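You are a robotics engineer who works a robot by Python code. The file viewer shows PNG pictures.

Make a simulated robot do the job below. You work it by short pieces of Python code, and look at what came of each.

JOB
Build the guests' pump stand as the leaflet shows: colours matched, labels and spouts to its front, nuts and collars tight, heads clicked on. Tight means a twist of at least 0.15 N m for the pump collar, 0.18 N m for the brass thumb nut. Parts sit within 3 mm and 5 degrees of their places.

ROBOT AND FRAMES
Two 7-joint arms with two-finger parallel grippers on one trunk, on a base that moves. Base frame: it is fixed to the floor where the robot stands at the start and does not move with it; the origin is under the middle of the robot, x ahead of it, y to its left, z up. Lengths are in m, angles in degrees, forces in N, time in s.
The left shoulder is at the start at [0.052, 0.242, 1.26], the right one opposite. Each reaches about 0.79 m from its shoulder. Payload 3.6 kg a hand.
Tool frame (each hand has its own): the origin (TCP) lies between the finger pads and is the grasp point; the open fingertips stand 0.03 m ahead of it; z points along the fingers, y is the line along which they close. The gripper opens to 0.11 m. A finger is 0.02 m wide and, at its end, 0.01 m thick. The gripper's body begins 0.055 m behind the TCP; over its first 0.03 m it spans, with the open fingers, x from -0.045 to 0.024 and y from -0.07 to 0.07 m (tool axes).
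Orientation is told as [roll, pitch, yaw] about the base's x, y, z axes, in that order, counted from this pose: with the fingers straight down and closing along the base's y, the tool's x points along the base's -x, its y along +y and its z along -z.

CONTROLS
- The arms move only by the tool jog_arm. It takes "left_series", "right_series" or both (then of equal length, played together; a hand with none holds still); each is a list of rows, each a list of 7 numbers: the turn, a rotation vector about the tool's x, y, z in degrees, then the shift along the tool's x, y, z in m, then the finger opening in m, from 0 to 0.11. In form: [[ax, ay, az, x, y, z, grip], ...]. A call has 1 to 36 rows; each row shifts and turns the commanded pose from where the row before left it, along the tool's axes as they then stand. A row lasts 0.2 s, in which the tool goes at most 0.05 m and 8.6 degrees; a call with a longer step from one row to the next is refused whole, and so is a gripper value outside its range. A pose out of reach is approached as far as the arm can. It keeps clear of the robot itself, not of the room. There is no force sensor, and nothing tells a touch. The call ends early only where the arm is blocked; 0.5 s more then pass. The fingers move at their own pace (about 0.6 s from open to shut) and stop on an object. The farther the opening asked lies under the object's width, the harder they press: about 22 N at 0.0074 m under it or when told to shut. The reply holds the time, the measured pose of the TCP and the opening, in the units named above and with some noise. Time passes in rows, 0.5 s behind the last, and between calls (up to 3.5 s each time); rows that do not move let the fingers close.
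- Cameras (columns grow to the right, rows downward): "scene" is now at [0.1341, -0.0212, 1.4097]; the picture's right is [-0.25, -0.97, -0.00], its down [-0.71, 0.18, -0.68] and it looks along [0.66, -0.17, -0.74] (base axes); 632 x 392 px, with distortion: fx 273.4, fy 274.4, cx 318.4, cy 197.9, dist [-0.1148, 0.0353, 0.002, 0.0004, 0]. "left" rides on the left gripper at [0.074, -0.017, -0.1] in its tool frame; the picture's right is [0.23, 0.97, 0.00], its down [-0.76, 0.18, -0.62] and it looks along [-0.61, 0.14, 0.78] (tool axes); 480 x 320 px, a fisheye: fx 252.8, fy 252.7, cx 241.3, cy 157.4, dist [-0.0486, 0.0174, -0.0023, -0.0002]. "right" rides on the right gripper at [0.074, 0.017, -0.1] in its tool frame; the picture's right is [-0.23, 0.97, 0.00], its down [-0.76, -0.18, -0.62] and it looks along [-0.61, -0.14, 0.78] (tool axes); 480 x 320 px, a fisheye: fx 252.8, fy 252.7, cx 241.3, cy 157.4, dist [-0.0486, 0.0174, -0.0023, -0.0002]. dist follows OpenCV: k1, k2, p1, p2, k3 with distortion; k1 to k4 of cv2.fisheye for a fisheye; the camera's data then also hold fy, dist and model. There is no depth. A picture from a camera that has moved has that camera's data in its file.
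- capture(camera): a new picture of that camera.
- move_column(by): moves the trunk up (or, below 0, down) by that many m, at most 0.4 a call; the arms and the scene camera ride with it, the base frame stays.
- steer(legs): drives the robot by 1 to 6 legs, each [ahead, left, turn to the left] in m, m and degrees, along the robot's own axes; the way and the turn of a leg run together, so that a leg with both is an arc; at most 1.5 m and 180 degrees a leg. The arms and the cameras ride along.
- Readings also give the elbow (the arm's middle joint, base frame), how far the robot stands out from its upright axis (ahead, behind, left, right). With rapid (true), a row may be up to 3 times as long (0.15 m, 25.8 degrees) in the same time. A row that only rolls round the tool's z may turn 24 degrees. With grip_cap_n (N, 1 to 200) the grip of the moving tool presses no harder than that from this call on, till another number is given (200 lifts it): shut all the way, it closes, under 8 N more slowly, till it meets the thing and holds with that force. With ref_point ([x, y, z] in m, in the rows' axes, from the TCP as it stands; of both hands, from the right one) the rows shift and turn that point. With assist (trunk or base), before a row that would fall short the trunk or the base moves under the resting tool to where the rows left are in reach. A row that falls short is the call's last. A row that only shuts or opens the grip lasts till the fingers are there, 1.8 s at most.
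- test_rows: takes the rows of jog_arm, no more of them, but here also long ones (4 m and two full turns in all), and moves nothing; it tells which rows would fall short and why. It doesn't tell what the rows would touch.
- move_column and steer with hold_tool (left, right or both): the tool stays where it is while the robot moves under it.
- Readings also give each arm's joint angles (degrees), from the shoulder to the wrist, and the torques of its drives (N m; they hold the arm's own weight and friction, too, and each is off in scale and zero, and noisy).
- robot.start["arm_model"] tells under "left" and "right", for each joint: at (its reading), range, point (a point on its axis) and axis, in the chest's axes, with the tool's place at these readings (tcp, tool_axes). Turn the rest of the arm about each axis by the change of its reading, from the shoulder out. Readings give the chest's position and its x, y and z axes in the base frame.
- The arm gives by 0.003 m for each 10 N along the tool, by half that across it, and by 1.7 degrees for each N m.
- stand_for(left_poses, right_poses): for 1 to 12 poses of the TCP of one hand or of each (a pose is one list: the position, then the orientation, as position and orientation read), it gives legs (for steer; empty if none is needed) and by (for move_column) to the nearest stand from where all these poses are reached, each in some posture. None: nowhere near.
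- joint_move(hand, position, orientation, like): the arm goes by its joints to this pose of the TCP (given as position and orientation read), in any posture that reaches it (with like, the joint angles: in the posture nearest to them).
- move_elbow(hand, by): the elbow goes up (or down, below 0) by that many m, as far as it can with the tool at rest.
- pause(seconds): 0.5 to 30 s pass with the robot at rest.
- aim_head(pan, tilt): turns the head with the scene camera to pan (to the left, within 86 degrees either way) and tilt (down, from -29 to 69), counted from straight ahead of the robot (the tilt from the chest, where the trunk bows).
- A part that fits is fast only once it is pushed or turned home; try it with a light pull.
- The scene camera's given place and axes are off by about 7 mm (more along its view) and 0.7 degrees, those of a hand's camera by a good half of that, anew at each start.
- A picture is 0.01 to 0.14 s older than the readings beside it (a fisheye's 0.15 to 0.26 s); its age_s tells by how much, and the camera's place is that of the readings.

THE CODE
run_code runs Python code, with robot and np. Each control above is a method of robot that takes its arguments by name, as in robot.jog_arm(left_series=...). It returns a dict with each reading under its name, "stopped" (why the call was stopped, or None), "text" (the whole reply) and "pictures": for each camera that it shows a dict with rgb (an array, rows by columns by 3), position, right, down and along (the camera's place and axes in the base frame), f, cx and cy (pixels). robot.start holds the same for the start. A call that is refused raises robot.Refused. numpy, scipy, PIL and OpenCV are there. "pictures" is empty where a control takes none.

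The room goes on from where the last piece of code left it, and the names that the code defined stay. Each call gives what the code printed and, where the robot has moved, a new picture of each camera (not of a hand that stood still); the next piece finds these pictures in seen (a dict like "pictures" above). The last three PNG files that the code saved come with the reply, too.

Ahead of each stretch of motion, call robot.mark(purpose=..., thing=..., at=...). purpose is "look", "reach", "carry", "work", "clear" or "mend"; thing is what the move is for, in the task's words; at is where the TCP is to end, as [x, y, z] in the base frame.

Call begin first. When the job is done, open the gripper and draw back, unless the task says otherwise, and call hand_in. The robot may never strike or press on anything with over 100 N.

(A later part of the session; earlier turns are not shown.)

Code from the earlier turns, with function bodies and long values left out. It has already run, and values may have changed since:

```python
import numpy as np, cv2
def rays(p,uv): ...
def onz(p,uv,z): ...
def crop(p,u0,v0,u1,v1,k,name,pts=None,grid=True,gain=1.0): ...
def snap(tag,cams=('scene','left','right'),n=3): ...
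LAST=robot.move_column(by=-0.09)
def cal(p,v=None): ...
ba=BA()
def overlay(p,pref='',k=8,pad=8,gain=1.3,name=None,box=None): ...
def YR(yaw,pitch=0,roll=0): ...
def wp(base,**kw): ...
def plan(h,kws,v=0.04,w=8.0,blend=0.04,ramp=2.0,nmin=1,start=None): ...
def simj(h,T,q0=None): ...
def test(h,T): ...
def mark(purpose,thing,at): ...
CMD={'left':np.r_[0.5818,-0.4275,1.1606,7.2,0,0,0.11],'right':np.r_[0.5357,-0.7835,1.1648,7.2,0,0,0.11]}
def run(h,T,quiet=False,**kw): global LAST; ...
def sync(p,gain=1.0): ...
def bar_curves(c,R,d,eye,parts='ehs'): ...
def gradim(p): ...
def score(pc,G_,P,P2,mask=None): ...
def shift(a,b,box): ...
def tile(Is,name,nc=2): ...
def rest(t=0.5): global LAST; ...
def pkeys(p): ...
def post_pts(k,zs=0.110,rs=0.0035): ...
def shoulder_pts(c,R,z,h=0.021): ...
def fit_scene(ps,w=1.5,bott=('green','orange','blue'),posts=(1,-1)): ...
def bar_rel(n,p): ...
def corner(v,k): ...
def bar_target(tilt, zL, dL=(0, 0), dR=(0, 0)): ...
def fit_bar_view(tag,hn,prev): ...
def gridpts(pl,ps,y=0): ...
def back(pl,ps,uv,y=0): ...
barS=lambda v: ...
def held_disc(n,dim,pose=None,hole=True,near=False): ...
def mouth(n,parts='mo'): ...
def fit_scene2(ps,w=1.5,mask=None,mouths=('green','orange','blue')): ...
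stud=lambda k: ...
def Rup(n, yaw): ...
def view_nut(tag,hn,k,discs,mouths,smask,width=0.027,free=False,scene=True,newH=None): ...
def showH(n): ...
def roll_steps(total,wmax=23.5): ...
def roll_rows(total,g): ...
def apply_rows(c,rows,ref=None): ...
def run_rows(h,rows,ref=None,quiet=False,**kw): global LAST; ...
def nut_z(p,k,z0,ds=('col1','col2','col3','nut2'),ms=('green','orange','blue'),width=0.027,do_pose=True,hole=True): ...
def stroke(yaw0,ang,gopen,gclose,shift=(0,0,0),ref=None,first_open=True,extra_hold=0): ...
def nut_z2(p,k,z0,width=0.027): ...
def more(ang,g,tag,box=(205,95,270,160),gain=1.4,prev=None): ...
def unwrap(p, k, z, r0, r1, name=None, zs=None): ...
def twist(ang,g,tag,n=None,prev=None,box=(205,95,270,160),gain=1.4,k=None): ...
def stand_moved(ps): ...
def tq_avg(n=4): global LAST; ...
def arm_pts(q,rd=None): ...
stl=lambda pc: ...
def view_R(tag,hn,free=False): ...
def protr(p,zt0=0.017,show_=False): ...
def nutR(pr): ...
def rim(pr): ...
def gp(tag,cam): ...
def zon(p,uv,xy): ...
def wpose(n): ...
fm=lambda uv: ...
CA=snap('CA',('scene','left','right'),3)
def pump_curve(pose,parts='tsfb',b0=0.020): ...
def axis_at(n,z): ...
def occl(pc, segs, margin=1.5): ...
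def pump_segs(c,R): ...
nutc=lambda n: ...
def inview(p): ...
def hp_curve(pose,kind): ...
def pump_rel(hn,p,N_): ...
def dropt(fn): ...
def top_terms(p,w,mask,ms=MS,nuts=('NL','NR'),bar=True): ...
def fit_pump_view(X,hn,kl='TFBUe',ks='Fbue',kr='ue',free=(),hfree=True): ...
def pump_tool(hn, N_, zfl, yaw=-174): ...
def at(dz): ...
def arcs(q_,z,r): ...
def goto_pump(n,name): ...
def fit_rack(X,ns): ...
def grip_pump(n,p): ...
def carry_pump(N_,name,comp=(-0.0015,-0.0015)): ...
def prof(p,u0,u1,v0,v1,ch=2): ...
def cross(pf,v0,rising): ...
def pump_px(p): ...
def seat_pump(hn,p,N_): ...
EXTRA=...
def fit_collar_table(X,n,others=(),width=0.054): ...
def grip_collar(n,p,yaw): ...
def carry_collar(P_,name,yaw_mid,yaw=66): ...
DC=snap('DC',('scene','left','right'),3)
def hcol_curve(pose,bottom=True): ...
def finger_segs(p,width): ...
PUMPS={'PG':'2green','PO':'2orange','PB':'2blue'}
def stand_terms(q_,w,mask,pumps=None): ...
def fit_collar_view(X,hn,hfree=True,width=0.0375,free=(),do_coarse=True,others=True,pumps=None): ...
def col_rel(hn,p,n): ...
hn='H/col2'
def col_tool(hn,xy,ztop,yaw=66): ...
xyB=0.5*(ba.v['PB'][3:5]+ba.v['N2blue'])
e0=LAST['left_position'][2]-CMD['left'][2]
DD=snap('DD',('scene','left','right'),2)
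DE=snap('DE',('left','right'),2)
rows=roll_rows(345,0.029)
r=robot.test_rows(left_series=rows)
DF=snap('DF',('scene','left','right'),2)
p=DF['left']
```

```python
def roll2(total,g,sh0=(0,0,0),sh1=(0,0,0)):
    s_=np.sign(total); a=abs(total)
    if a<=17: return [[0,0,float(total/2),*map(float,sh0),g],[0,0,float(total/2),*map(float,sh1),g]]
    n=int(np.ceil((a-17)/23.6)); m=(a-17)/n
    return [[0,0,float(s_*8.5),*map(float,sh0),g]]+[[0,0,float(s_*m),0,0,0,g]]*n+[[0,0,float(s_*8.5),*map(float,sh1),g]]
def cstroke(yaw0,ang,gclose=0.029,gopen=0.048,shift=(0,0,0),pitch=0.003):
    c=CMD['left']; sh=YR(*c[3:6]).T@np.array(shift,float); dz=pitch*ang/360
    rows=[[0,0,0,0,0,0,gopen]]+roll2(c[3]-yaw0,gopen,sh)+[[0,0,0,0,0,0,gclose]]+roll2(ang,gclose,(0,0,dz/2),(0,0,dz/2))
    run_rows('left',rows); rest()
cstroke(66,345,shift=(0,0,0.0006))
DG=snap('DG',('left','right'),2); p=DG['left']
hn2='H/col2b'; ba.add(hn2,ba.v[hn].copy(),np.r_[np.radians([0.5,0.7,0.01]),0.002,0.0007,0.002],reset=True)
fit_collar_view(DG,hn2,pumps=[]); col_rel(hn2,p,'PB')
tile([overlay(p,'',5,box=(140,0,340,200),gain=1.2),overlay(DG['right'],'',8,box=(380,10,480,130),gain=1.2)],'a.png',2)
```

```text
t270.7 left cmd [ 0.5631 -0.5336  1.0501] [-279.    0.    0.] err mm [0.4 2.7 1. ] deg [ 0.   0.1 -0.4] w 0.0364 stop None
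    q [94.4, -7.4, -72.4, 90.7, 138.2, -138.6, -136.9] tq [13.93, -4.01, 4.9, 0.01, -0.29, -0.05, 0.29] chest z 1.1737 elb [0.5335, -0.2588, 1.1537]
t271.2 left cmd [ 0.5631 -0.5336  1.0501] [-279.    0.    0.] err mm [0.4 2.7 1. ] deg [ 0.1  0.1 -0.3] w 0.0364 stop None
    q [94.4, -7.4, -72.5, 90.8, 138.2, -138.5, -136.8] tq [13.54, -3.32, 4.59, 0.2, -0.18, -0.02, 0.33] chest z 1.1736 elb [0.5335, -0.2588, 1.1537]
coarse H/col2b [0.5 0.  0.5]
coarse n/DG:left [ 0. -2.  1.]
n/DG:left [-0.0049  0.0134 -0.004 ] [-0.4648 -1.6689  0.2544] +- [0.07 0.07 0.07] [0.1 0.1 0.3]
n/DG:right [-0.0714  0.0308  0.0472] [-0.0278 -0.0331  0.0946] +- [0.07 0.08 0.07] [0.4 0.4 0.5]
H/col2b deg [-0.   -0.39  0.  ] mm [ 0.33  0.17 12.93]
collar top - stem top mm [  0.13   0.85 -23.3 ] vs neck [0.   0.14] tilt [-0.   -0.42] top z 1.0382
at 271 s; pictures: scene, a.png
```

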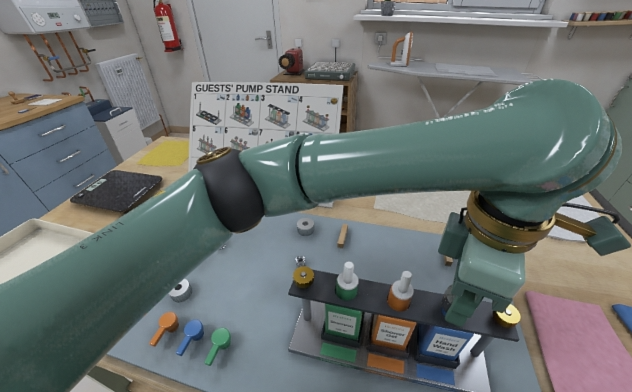

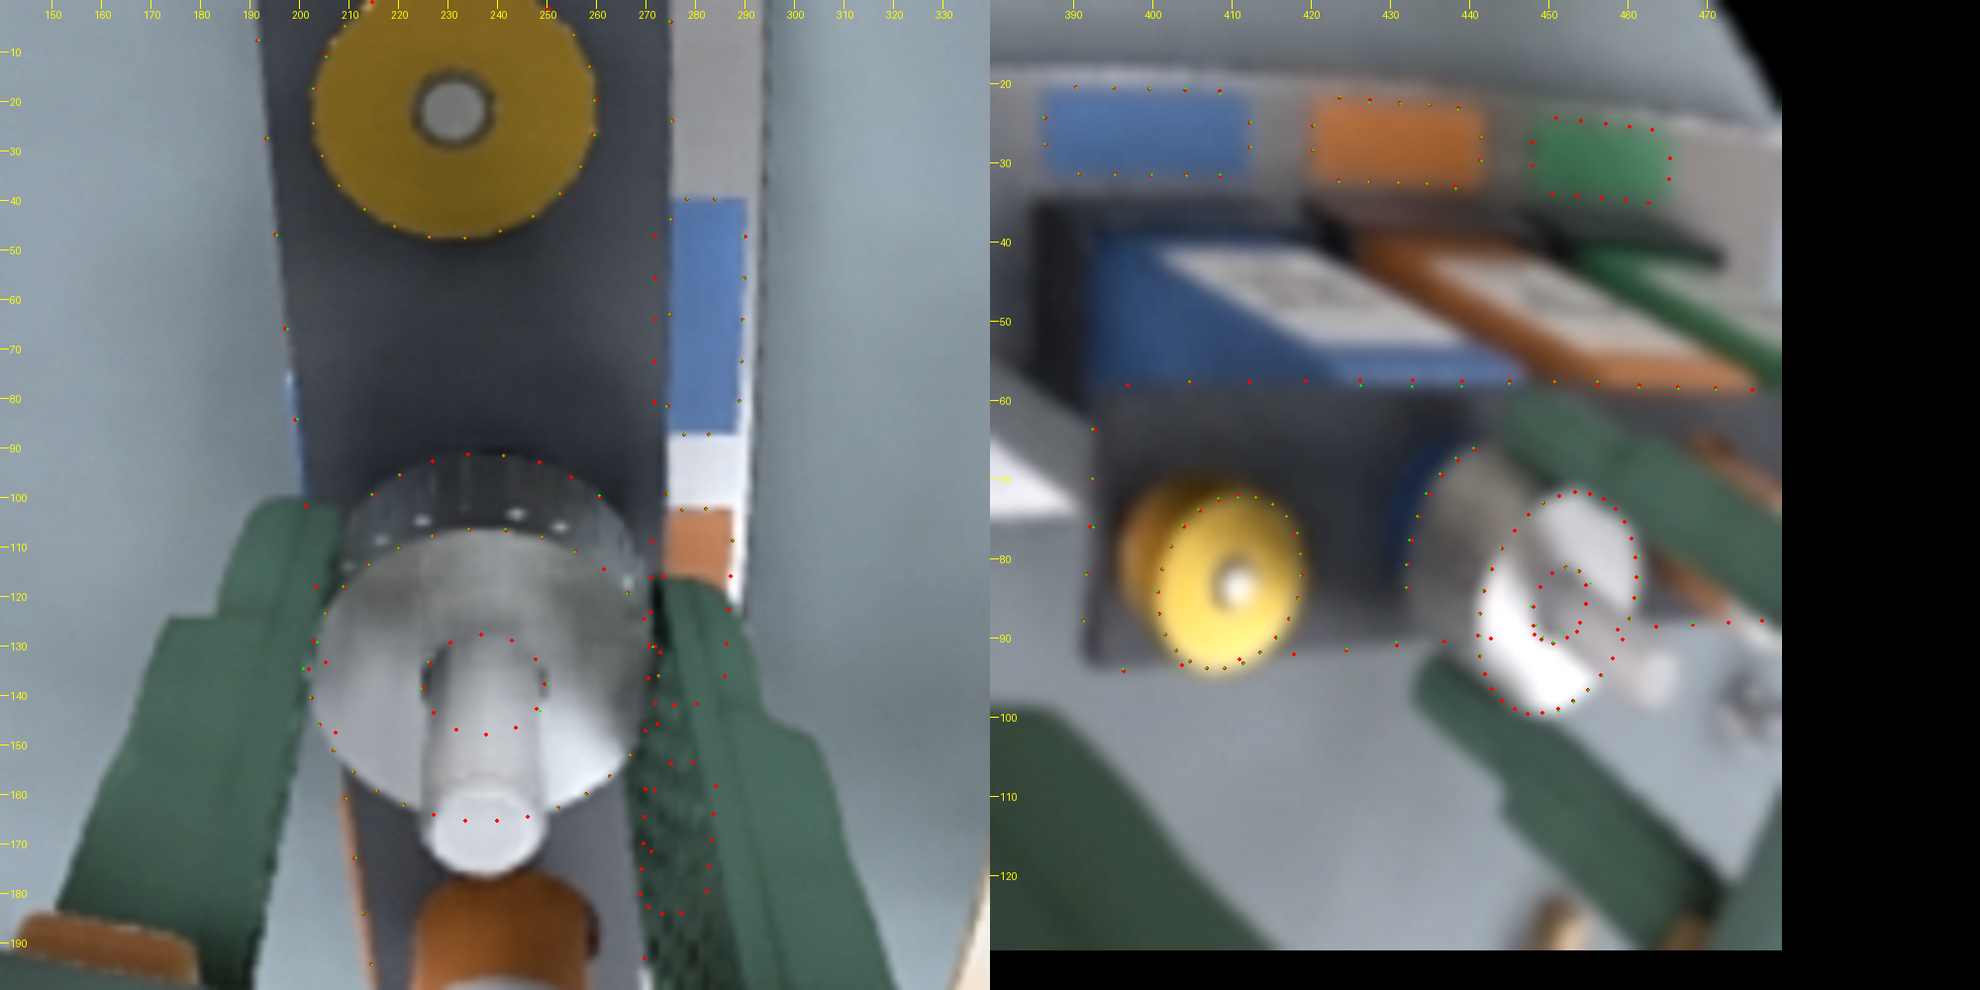

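```python
cstroke(66,345,gclose=0.031)
DH=snap('DH',('left','right'),2); p=DH['left']
hn3='H/col2c'; ba.add(hn3,ba.v[hn2].copy(),np.r_[np.radians([0.5,0.7,0.01]),0.002,0.0007,0.002],reset=True)
fit_collar_view(DH,hn3,pumps=[]); col_rel(hn3,p,'PB')
tile([overlay(p,'',5,box=(140,0,340,200),gain=1.2),overlay(DH['right'],'',8,box=(380,10,480,130),gain=1.2)],'a.png',2)
```

```text
t279.6 left cmd [ 0.5631 -0.5336  1.0472] [-279.    0.    0.] err mm [-1.6  1.5  0.3] deg [-0.  -0.3 -0.1] w 0.0374 stop None
    q [94.5, -7.4, -72.6, 91.2, 137.8, -138.4, -136.4] tq [14.11, -4.3, 5.47, 0.52, 0.11, 0.28, 0.3] chest z 1.172 elb [0.5303, -0.2567, 1.1496]
t280.1 left cmd [ 0.5631 -0.5336  1.0472] [-279.    0.    0.] err mm [-1.6  1.5  0.3] deg [-0.  -0.3  0. ] w 0.0374 stop None
    q [94.5, -7.4, -72.7, 91.2, 137.8, -138.3, -136.4] tq [13.86, -4.32, 5.58, 0.74, 0.24, 0.34, 0.28] chest z 1.172 elb [0.5303, -0.2567, 1.1496]
coarse H/col2c [-1.   0.   0.5]
coarse n/DH:left [ 1. -1.  1.]
n/DH:left [ 0.0664 -0.0283 -0.029 ] [ 1.1459 -1.0037  0.3688] +- [0.07 0.07 0.07] [0.1 0.1 0.3]
n/DH:right [-0.0555  0.0365  0.0361] [-0.09   -0.0777  0.0685] +- [0.07 0.08 0.07] [0.4 0.4 0.5]
H/col2c deg [-0.09 -0.11  0.  ] mm [-0.05  0.09 12.63]
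collar top - stem top mm [  0.26   0.9  -26.2 ] vs neck [0.13 0.2 ] tilt [-0.39 -0.12] top z 1.0353
at 280 s; pictures: scene, left, a.png
```

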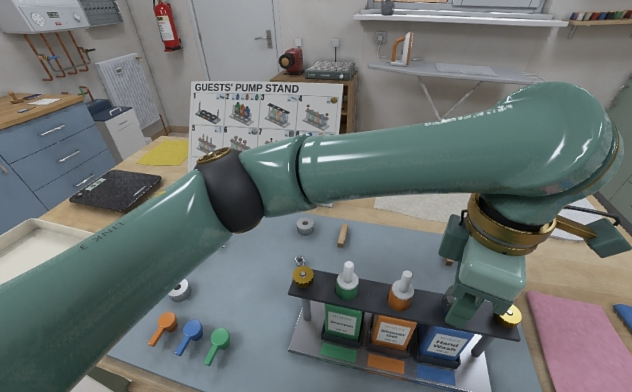

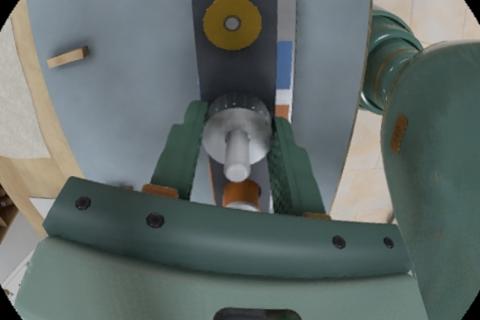

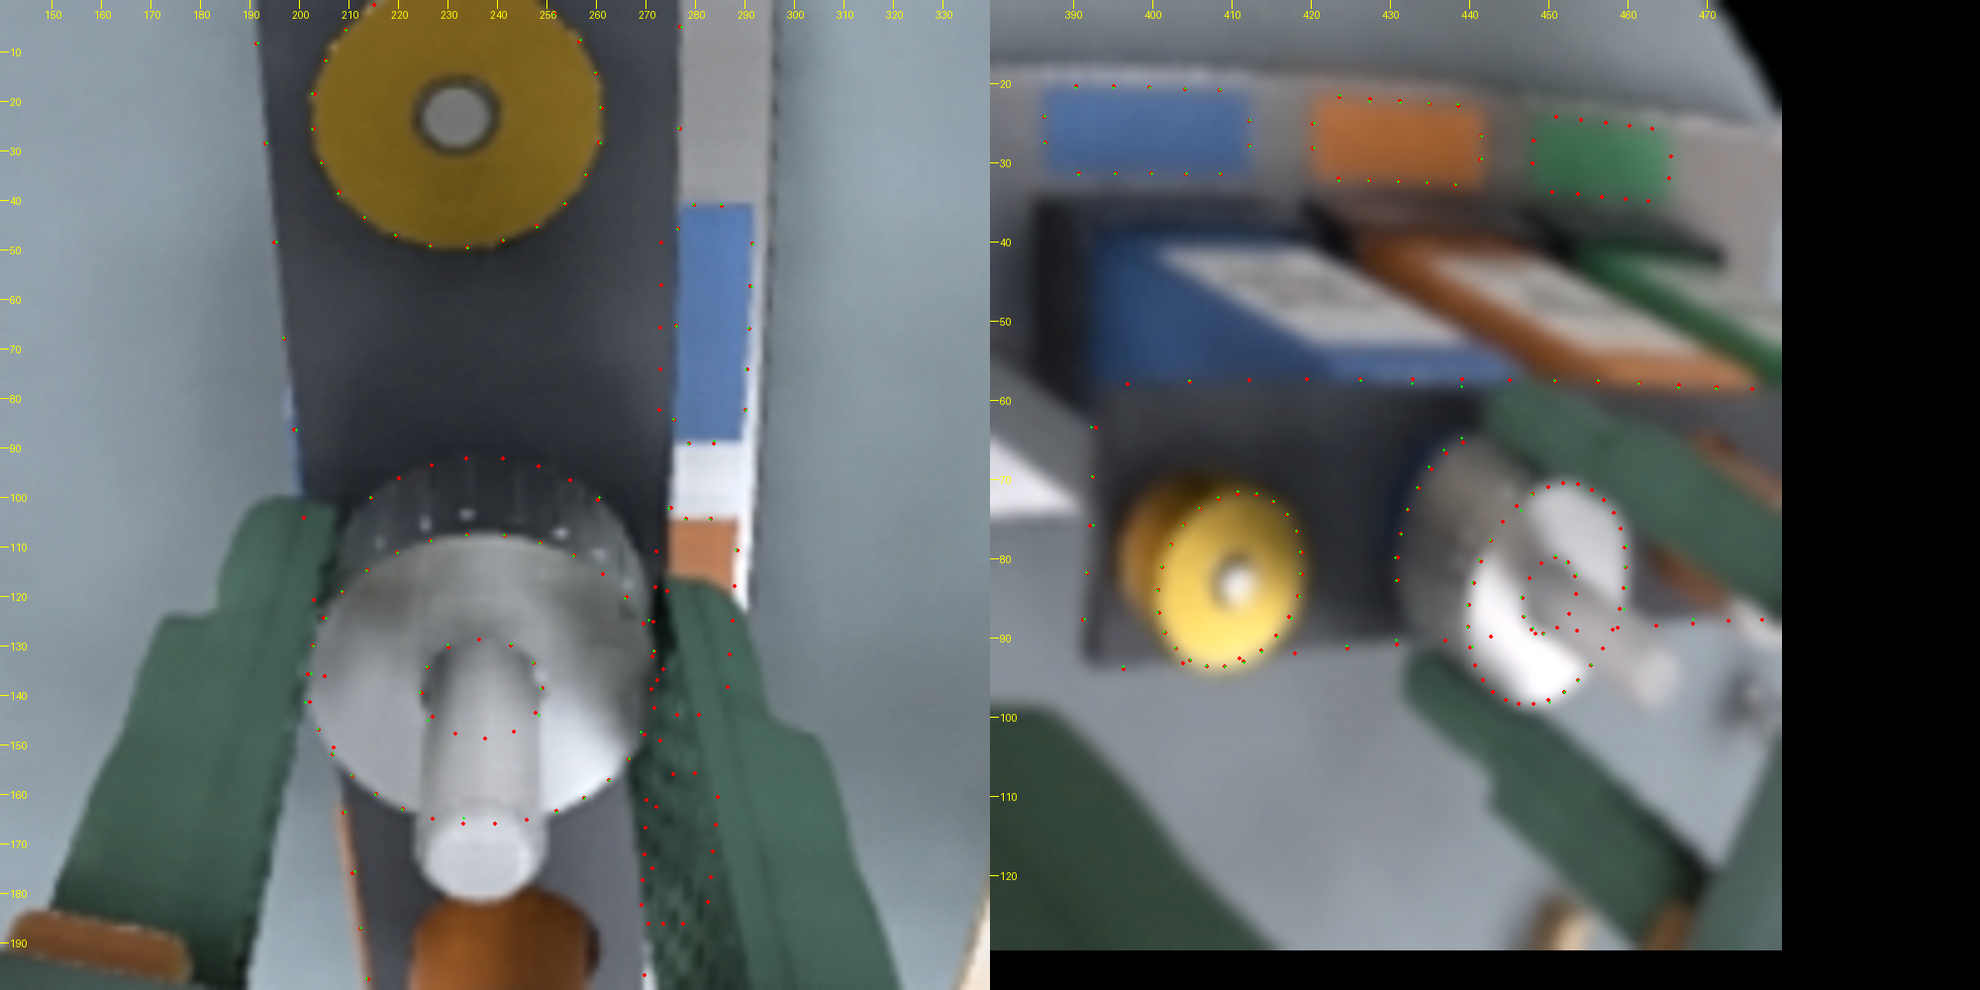

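```python
cstroke(-110,90,gclose=0.029,pitch=0.002)
DI=snap('DI',('left','right'),2); p=DI['left']
hn4='H/col2d'; ba.add(hn4,ba.v[hn2].copy(),np.r_[np.radians([0.5,0.7,0.01]),0.002,0.0007,0.002],reset=True)
fit_collar_view(DI,hn4,pumps=['PO','PG']); col_rel(hn4,p,'PB')
tile([overlay(p,'',5,box=(140,0,340,200),gain=1.2),crop(p,200,85,275,135,12,None,gain=1.8)],'a.png',2)
```

```text
t284.8 left cmd [ 0.5631 -0.5336  1.0467] [-200.    0.    0.] err mm [-0.6  1.   1.5] deg [-0.  -0.1 -0.2] w 0.0367 stop None
    q [108.1, -4.8, -86.0, 91.2, 136.2, -113.8, -73.2] tq [12.26, -2.98, 5.37, -0.93, 0.17, 0.21, 0.08] chest z 1.1725 elb [0.5296, -0.2464, 1.2189]
t285.3 left cmd [ 0.5631 -0.5336  1.0467] [-200.    0.    0.] err mm [-0.6  1.   1.5] deg [-0.  -0.1 -0.2] w 0.0366 stop None
    q [108.1, -4.8, -86.0, 91.2, 136.2, -113.8, -73.2] tq [12.44, -2.85, 5.51, -0.46, 0.06, 0.4, 0.21] chest z 1.1725 elb [0.5296, -0.2464, 1.2189]
coarse H/col2d [ 0.5 -0.5  0. ]
coarse n/DI:left [ 1. -1.  0.]
n/DI:left [ 0.1009 -0.0444 -0.0386] [ 1.0996 -1.0416  0.184 ] +- [0.07 0.09 0.05] [0.1 0.1 0.1]
n/DI:right [-0.0709  0.0557  0.0605] [ 0.1832 -0.0977 -0.004 ] +- [0.07 0.08 0.08] [0.4 0.4 0.5]
H/col2d deg [ 0.2  -0.28  0.  ] mm [ 0.42 -0.06 13.96]
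collar top - stem top mm [  0.28   1.   -26.45] vs neck [0.14 0.29] tilt [ 0.18 -0.05] top z 1.035
at 285 s; pictures: scene, left, a.png
```

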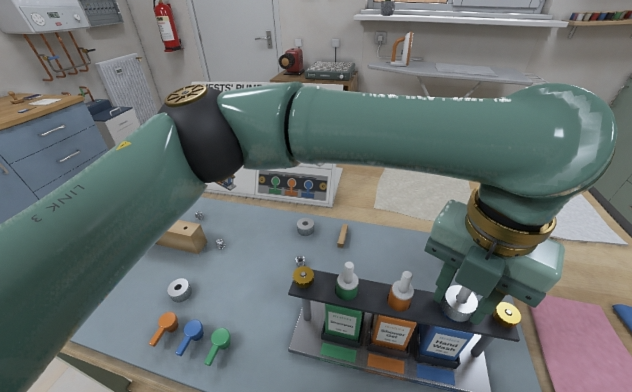

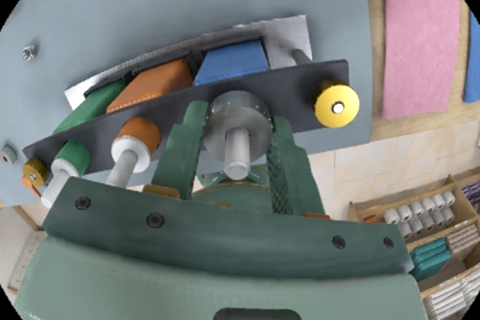

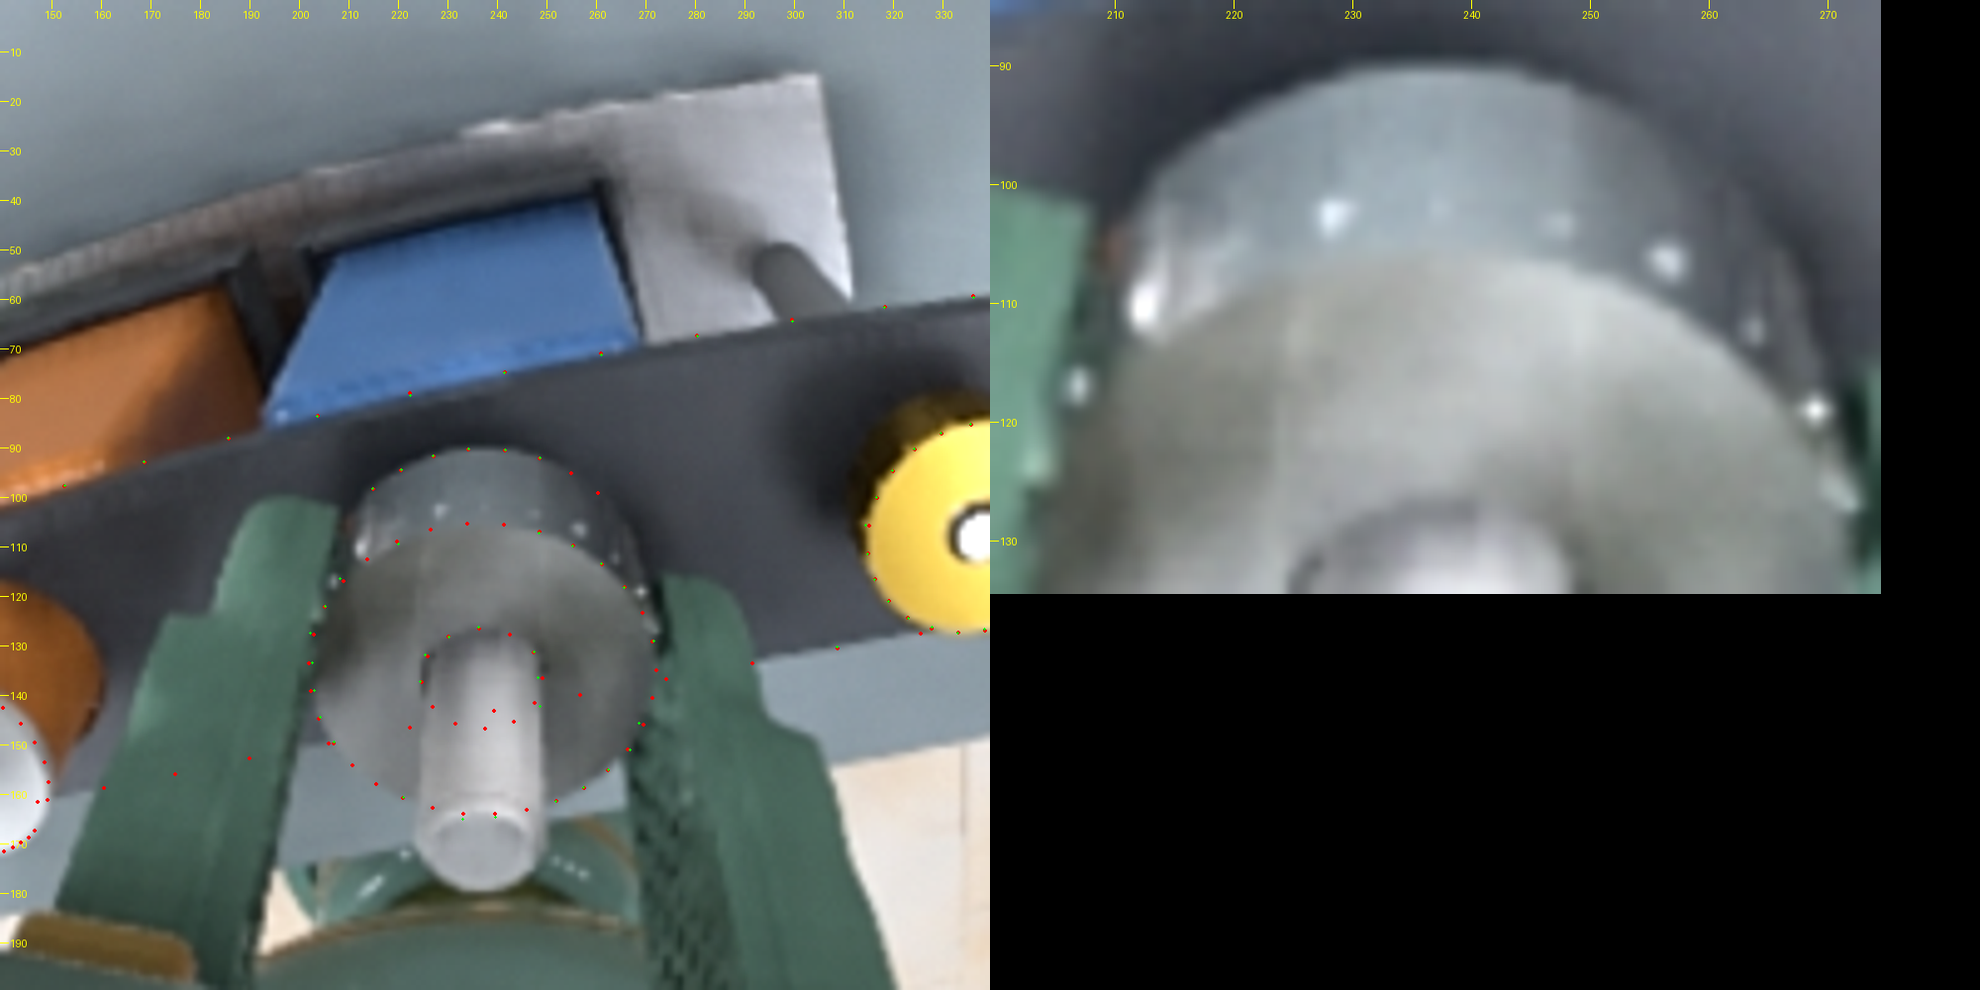

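```python
run_rows('left',[[0,0,11.25,0,0,0,0.029]]*2); rest()
DJ=snap('DJ',('scene','left','right'),3)
tile([crop(x['left'],200,85,275,135,12,None,gain=1.8) for x in(DI,DJ)],'a.png',1)
for nm_,bx in(('base right',(400,350,490,390)),('base left',(285,335,365,372)),('heads',(140,300,240,370))): print(nm_,shift(DC['scene']['rgb'],DJ['scene']['rgb'],bx))
```

```text
t286.1 left cmd [ 0.5631 -0.5336  1.0467] [-222.5    0.     0. ] err mm [-0.1  0.9  1.6] deg [0.1 0.  0.6] w 0.0375 stop None
    q [104.3, -5.3, -82.4, 90.9, 136.1, -120.0, -91.1] tq [11.93, -2.88, 5.44, 0.34, 0.27, 0.14, -0.08] chest z 1.1725 elb [0.5313, -0.249, 1.2016]
t286.6 left cmd [ 0.5631 -0.5336  1.0467] [-222.5    0.     0. ] err mm [-0.1  0.9  1.6] deg [0.1 0.  0.5] w 0.0375 stop None
    q [104.3, -5.3, -82.3, 91.0, 136.1, -120.0, -91.2] tq [12.51, -3.72, 5.05, -0.23, 0.43, 0.21, 0.04] chest z 1.1725 elb [0.5292, -0.2466, 1.2024]
base right [0.07 0.17]
base left [0.14 0.06]
heads [0.01 0.06]
at 287 s; pictures: scene, left, a.png
```

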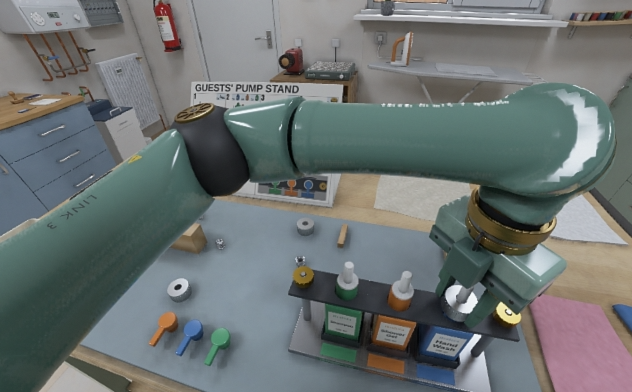

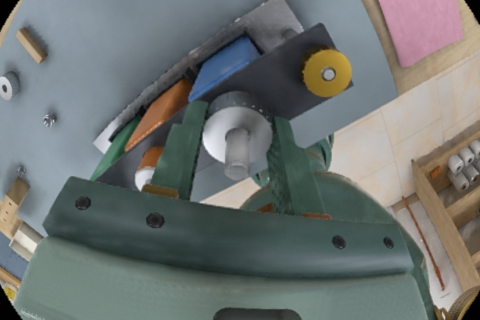

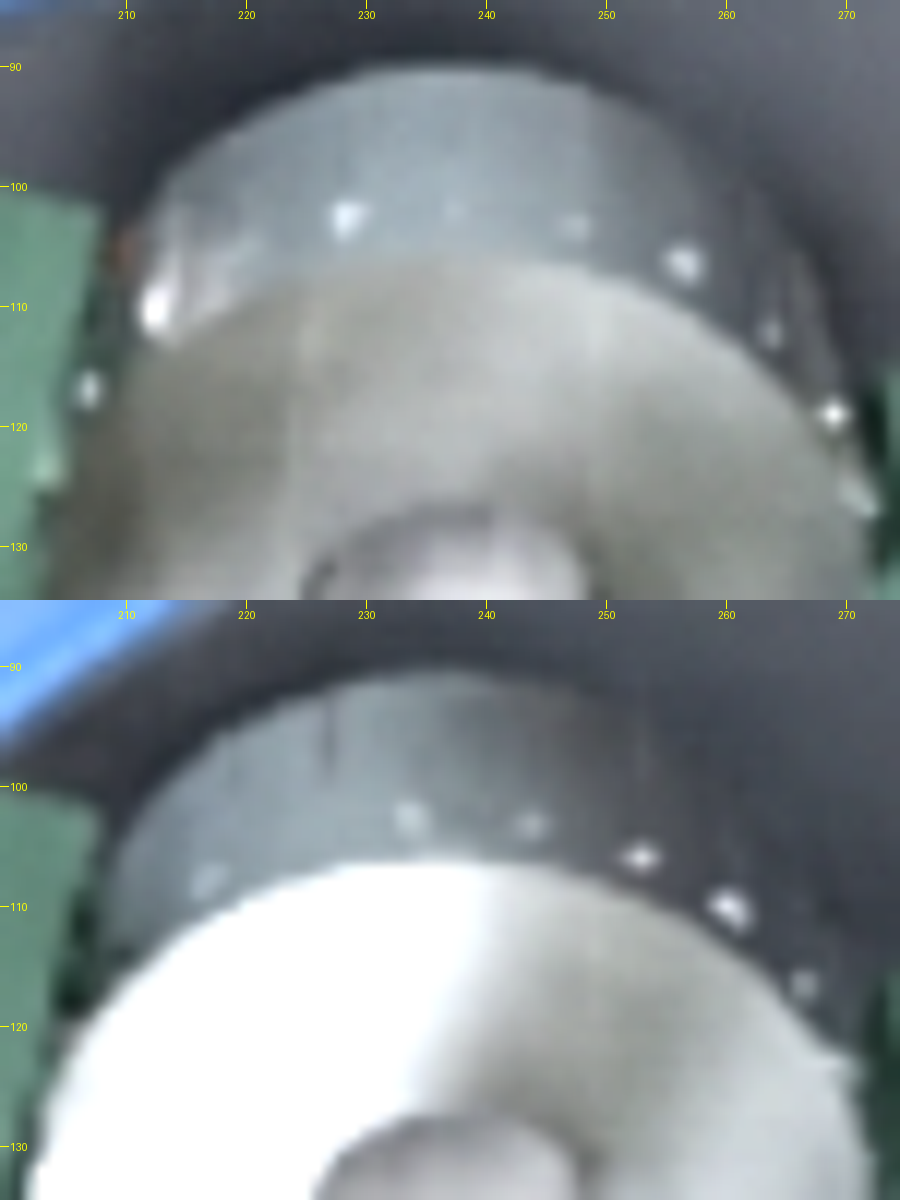

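```python
ps=CA['scene']; pc=cal(ps)
bl,br=onz(pc,(188,189.3),0.892),onz(pc,(332.3,206.3),0.892); print(bl,br)
e=(bl-br)/np.linalg.norm(bl-br); nrm=np.array([e[1],-e[0],0]); print('normal',nrm,'col3 dist',(ba.v['col3']-br)@nrm,'along',(ba.v['col3']-br)@e)
# top corners: same position along the edge as the bottom corners
for uv,b in(((191.5,81.5),bl),((343.3,84.7),br)):
    d=rays(pc,np.array([uv]))[0]; s_=((b-pc['position'])@e)/(d@e); P_=pc['position']+s_*d; print(P_,(P_-b)@nrm)
# springs
for nm_,uv in(('s1',(300,259.5)),('s2',(219,241.5)),('s3',(198.5,214))): print(nm_,onz(pc,uv,0.912).round(4))
```

```text
[0.779  0.1286 0.892 ] [ 0.8397 -0.2796  0.892 ]
normal [0.9891 0.1473 0.    ] col3 dist -0.09419394414681863 along 0.04550440891401311
[0.9246 0.1503 1.148 ] 0.1472740704617902
[ 0.9851 -0.258   1.1465] 0.1469637074224148
s1 [ 0.6449 -0.2775  0.912 ]
s2 [ 0.6301 -0.097   0.912 ]
s3 [0.6868 0.0056 0.912 ]
at 287 s; pictures: none, as the robot has not moved
```

```python
def goto_collar(n,name,yaw):
    c_=ba.v[n]; st=wp(CMD['left'],g=0.050); y0=st[3]
    kws=[dict(z=1.114),dict(p=[c_[0],c_[1],1.085],yaw=y0+(yaw-y0)*0.75,pitch=0,roll=0,g=0.054),dict(z=0.965,yaw=yaw)]
    T=np.vstack([st,plan('left',kws,start=st,v=0.042,w=8.2,blend=0.025)])
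    qs,_=simj('left',np.vstack([T,wp(T[-1],z=0.9265)])); print(len(T),test('left',T),qs[-1].round(0),arm_pts(qs[-1])[[3,4,5]].round(3).tolist()); print(T[:6,:4].round(3))
    return T
BARE=['PG','PO']; EXTRA+=[(np.r_[ba.v['N2blue'],1.022],np.r_[ba.v['N2blue'],1.029],0.021)]
T=goto_collar('col3','second pump collar',-80)
mark('reach','second pump collar',[ba.v['col3'][0],ba.v['col3'][1],0.9268])
run('left',T); rest()
EA=snap('EA',('scene','left'),3); p=EA['left']
fit_collar_table(EA,'col3')
tile([overlay(p,'',6,box=(160,40,320,170),gain=1.2),crop(EA['scene'],420,270,530,345,8,None,gain=1.2)],'a.png',2)
```

```text
22 every row is in reach [ 105.   23. -112.   71.  128.  -88.  -16.] [[0.505, -0.097, 1.191], [0.593, -0.131, 1.171], [0.74, -0.248, 1.116]]
[[   0.563   -0.534    1.047 -222.5  ]
 [   0.563   -0.534    1.057 -222.5  ]
 [   0.563   -0.534    1.088 -222.5  ]
 [   0.573   -0.518    1.112 -216.62 ]
 [   0.586   -0.496    1.11  -208.583]
 [   0.599   -0.475    1.108 -200.547]]
t291.7 left cmd [ 0.7399 -0.2485  0.965 ] [-80.   0.   0.] err mm [-0.7 -0.2  0.3] deg [ 0.1  0.  -0.3] w 0.0535 stop None
    q [109.0, 23.4, -110.3, 72.2, 131.5, -92.6, -14.1] tq [17.33, -2.84, 4.5, -2.07, 0.11, -0.05, 0.25] chest z 1.1727 elb [0.4968, -0.0948, 1.2103]
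t292.2 left cmd [ 0.7399 -0.2485  0.965 ] [-80.   0.   0.] err mm [-0.7 -0.1  0.5] deg [ 0.   0.  -0.4] w 0.0535 stop None
    q [109.1, 23.4, -110.3, 72.2, 131.5, -92.6, -14.1] tq [17.75, -2.89, 4.51, -1.92, 0.09, -0.03, 0.23] chest z 1.1726 elb [0.4968, -0.0948, 1.2103]
coarse n/EA:left [0. 1. 2.]
n/EA:left [-0.0021 -0.0085  0.0003] [0.492 0.245 0.458] +- [0.1 0.1 0.1] [0.2 0.2 0.5]
col3 [ 0.7399 -0.2485  0.914 ] [0.1 0.1 0.1]
tcp [ 0.7396 -0.248   0.9658] collar in tool [-0.6  0.2 51.8]
at 292 s; pictures: scene, left, a.png
```

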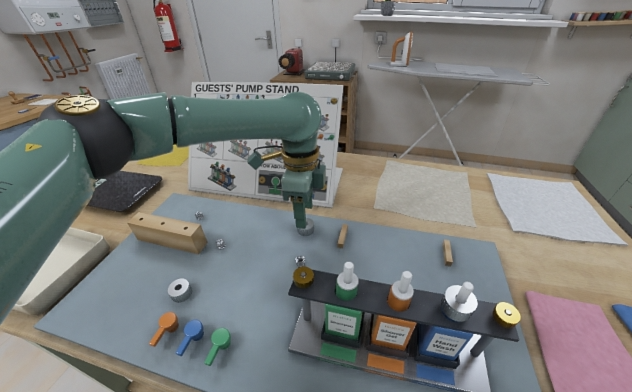

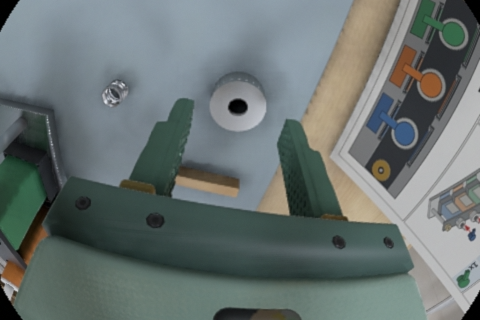

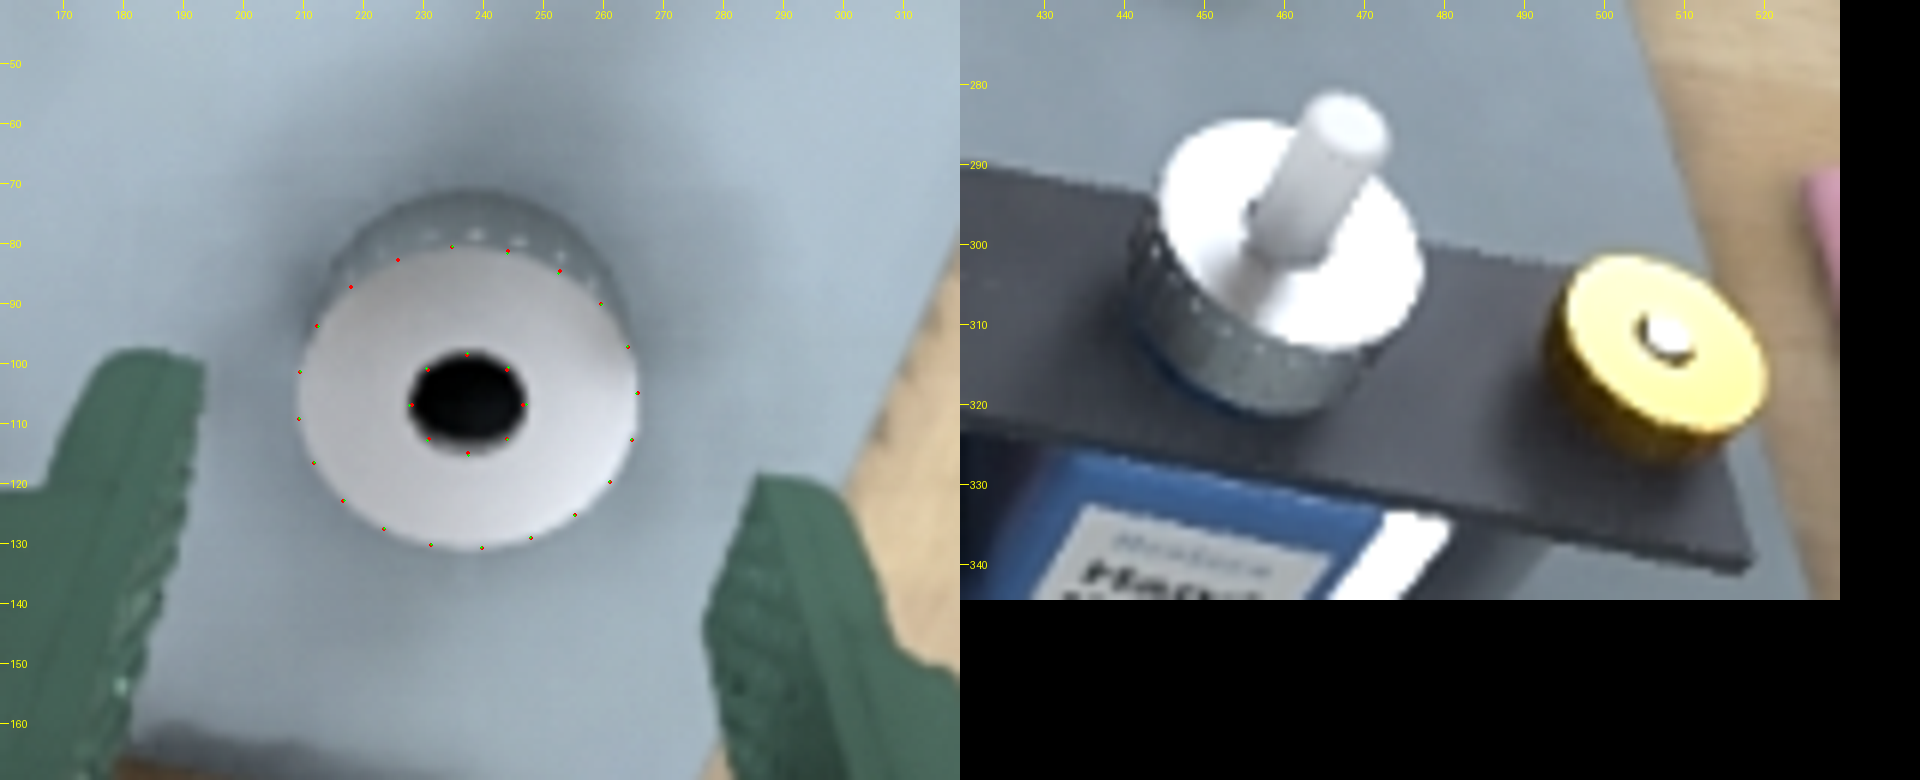

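```python
grip_collar('col3',p,-80)
EB=snap('EB',('left',),2)
assert 0.036<LAST['left_gripper_width']<0.0385
T=carry_collar(ba.v['PO'][3:],'second pump collar',-30)
run('left',T); rest()
EC=snap('EC',('scene','left'),3); p=EC['left']
hn='H/col3'; ba.add(hn,[0,0,0,0,0,0.0125],np.r_[np.radians([0.5,0.7,0.01]),0.002,0.0007,0.002],reset=True)
fit_collar_view(EC,hn,free=('PO',)); col_rel(hn,p,'PO')
tile([overlay(p,'',5,box=(140,0,340,200),gain=1.2),overlay(EC['scene'],'',8,box=(350,220,460,335),gain=1.2)],'a.png',2)
```

```text
sync mm [-0.3  0.5  0.8] deg(y,p,r) [-0.36  0.03 -0.03]
t294.0 left cmd [ 0.7399 -0.2485  0.9268] [-80.   0.   0.] err mm [-0.4  0.   0.9] deg [0.1 0.2 0.1] w 0.0373 stop None
    q [104.7, 22.8, -110.4, 71.1, 127.3, -89.0, -14.9] tq [17.6, -3.18, 4.42, -1.53, 0.07, 0.04, 0.27] chest z 1.1726 elb [0.5046, -0.1025, 1.1884]
20 every row is in reach
t298.6 left cmd [ 0.5572 -0.4631  1.101 ] [66.  0.  0.] err mm [ 0.8 -2.2  1.3] deg [-0.   0.2  0.2] w 0.0372 stop None
    q [147.4, 1.2, -117.0, 100.1, 160.5, -77.4, 156.4] tq [10.64, 2.06, 2.34, -4.98, 0.07, 0.08, 0.19] chest z 1.1719 elb [0.4399, -0.2213, 1.3942]
t299.1 left cmd [ 0.5572 -0.4631  1.101 ] [66.  0.  0.] err mm [ 0.9 -2.1  1.4] deg [-0.1  0.1  0.2] w 0.0372 stop None
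    q [147.3, 1.2, -117.0, 100.1, 160.5, -77.4, 156.4] tq [11.0, 2.1, 2.58, -5.05, 0.1, 0.02, 0.24] chest z 1.1719 elb [0.4399, -0.2213, 1.3942]
coarse H/col3 [0.5 0.  1. ]
coarse n/EC:left [ 0. -2.  2.]
n/EC:left [-0.102   0.0898  0.01  ] [ 0.8996 -0.6664  0.3321] +- [0.07 0.06 0.06] [0.1 0.2 0.3]
n/EC:scene [-0.0116  0.1027 -0.0505] [1.1787 0.0034 1.0891] +- [0.05 0.05 0.05] [0.4 0.4 0.3]
PO [-0.0024  0.0174 -0.      0.5573 -0.4631  1.0617] [3.1 3.6 0.2 0.1 0.1 0.1]
H/col3 deg [-0.05 -0.12 -0.  ] mm [ 0.51  0.03 13.51]
collar top - stem top mm [ 1.29 -3.14 27.75] vs neck [ 1.94 -3.78] tilt [ 0.08 -0.  ] top z 1.0894
at 299 s; pictures: scene, left, a.png
```

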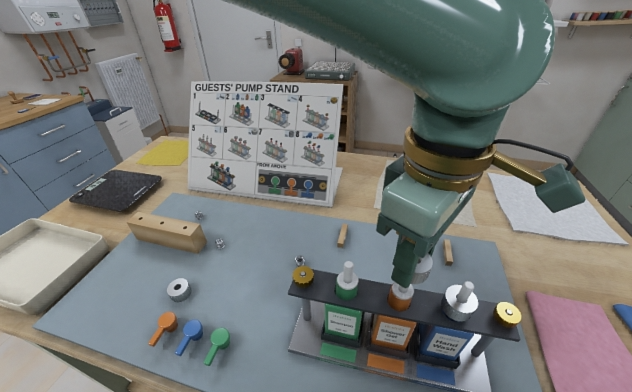

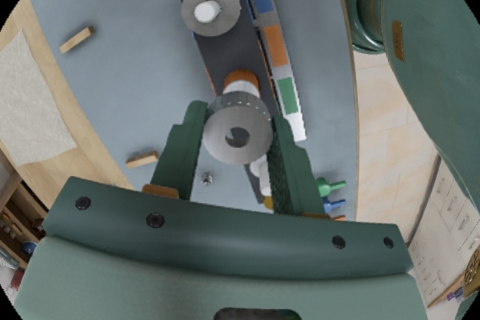

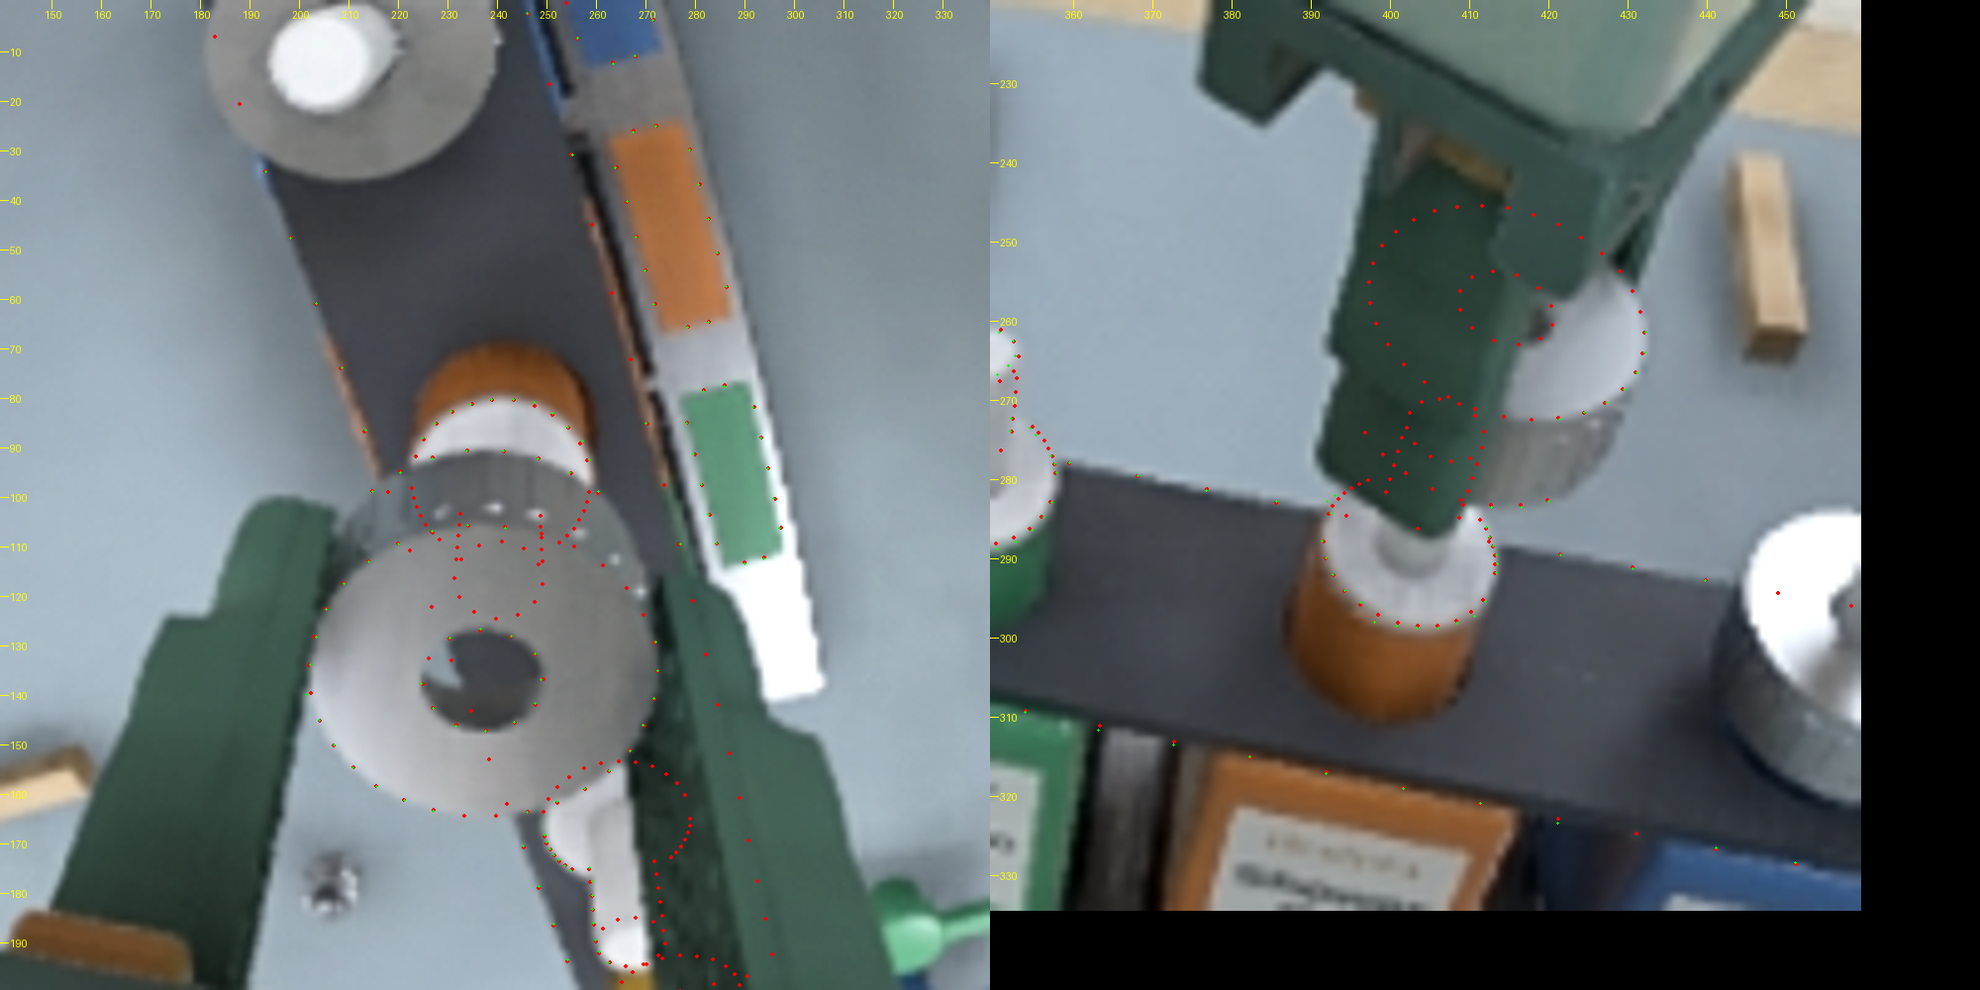

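```python
def lower_collar(hn,p,n):
    sync(p); xy=0.5*(ba.v[n][3:5]+ba.v['N'+PUMPS[n]])
    run('left',np.array([col_tool(hn,xy,z) for z in(1.084,1.075,1.067,1.0605,1.055)]))
    e0=LAST['left_position'][2]-CMD['left'][2]
    if e0<0.002: run('left',np.array([col_tool(hn,xy,z) for z in(1.050,1.046,1.043,1.041)]))
    rest(); return xy
xyO=lower_collar(hn,p,'PO')
ED=snap('ED',('scene','left'),2); p=ED['left']
fit_collar_view(ED,hn,hfree=False,pumps=['PG']); col_rel(hn,p,'PO')
tile([overlay(p,'',5,box=(140,0,340,200),gain=1.2),overlay(ED['scene'],'',8,box=(350,220,460,335),gain=1.2)],'a.png',2)
```

```text
sync mm [ 1.6 -2.7  1.9] deg(y,p,r) [0.27 0.15 0.12]
t301.2 left cmd [ 0.5572 -0.4624  1.0685] [66.  0.  0.] err mm [-0.6  1.6 -1.4] deg [ 0.1 -0.4  0.2] w 0.0372 stop None
    q [144.9, 0.7, -119.3, 103.7, 154.2, -71.1, 157.0] tq [11.15, 0.8, 2.38, -5.0, 0.05, 0.03, 0.21] chest z 1.1719 elb [0.451, -0.2197, 1.3831]
t302.5 left cmd [ 0.5572 -0.4624  1.0545] [66.  0.  0.] err mm [-0.4  1.7  0.8] deg [ 0.2 -0.2 -0.1] w 0.0362 stop None
    q [143.6, 0.1, -119.9, 103.9, 152.6, -69.7, 156.9] tq [8.65, -0.33, 0.9, -2.81, -0.01, 0.24, 0.3] chest z 1.1718 elb [0.4541, -0.2227, 1.3756]
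t303.0 left cmd [ 0.5572 -0.4624  1.0545] [66.  0.  0.] err mm [-0.4  1.7  0.8] deg [ 0.2 -0.2 -0.1] w 0.0362 stop None
    q [143.6, 0.1, -119.9, 103.9, 152.6, -69.7, 156.9] tq [8.62, -0.29, 0.89, -2.94, -0.01, 0.25, 0.27] chest z 1.1718 elb [0.4541, -0.2227, 1.3756]
coarse n/ED:left [ 0. -2.  2.]
n/ED:left [ 0.0478 -0.0421  0.0136] [ 0.419  -1.5709  1.9786] +- [0.08 0.06 0.07] [0.1 0.2 0.3]
n/ED:scene [-0.0274  0.0632 -0.0298] [0.8596 0.1408 0.8176] +- [0.05 0.06 0.05] [0.4 0.4 0.3]
H/col3 deg [-0.05 -0.12 -0.  ] mm [ 0.51  0.03 13.51]
collar top - stem top mm [ -0.27   1.03 -18.19] vs neck [0.38 0.4 ] tilt [-0.33 -0.37] top z 1.0435
at 303 s; pictures: scene, left, a.png
```

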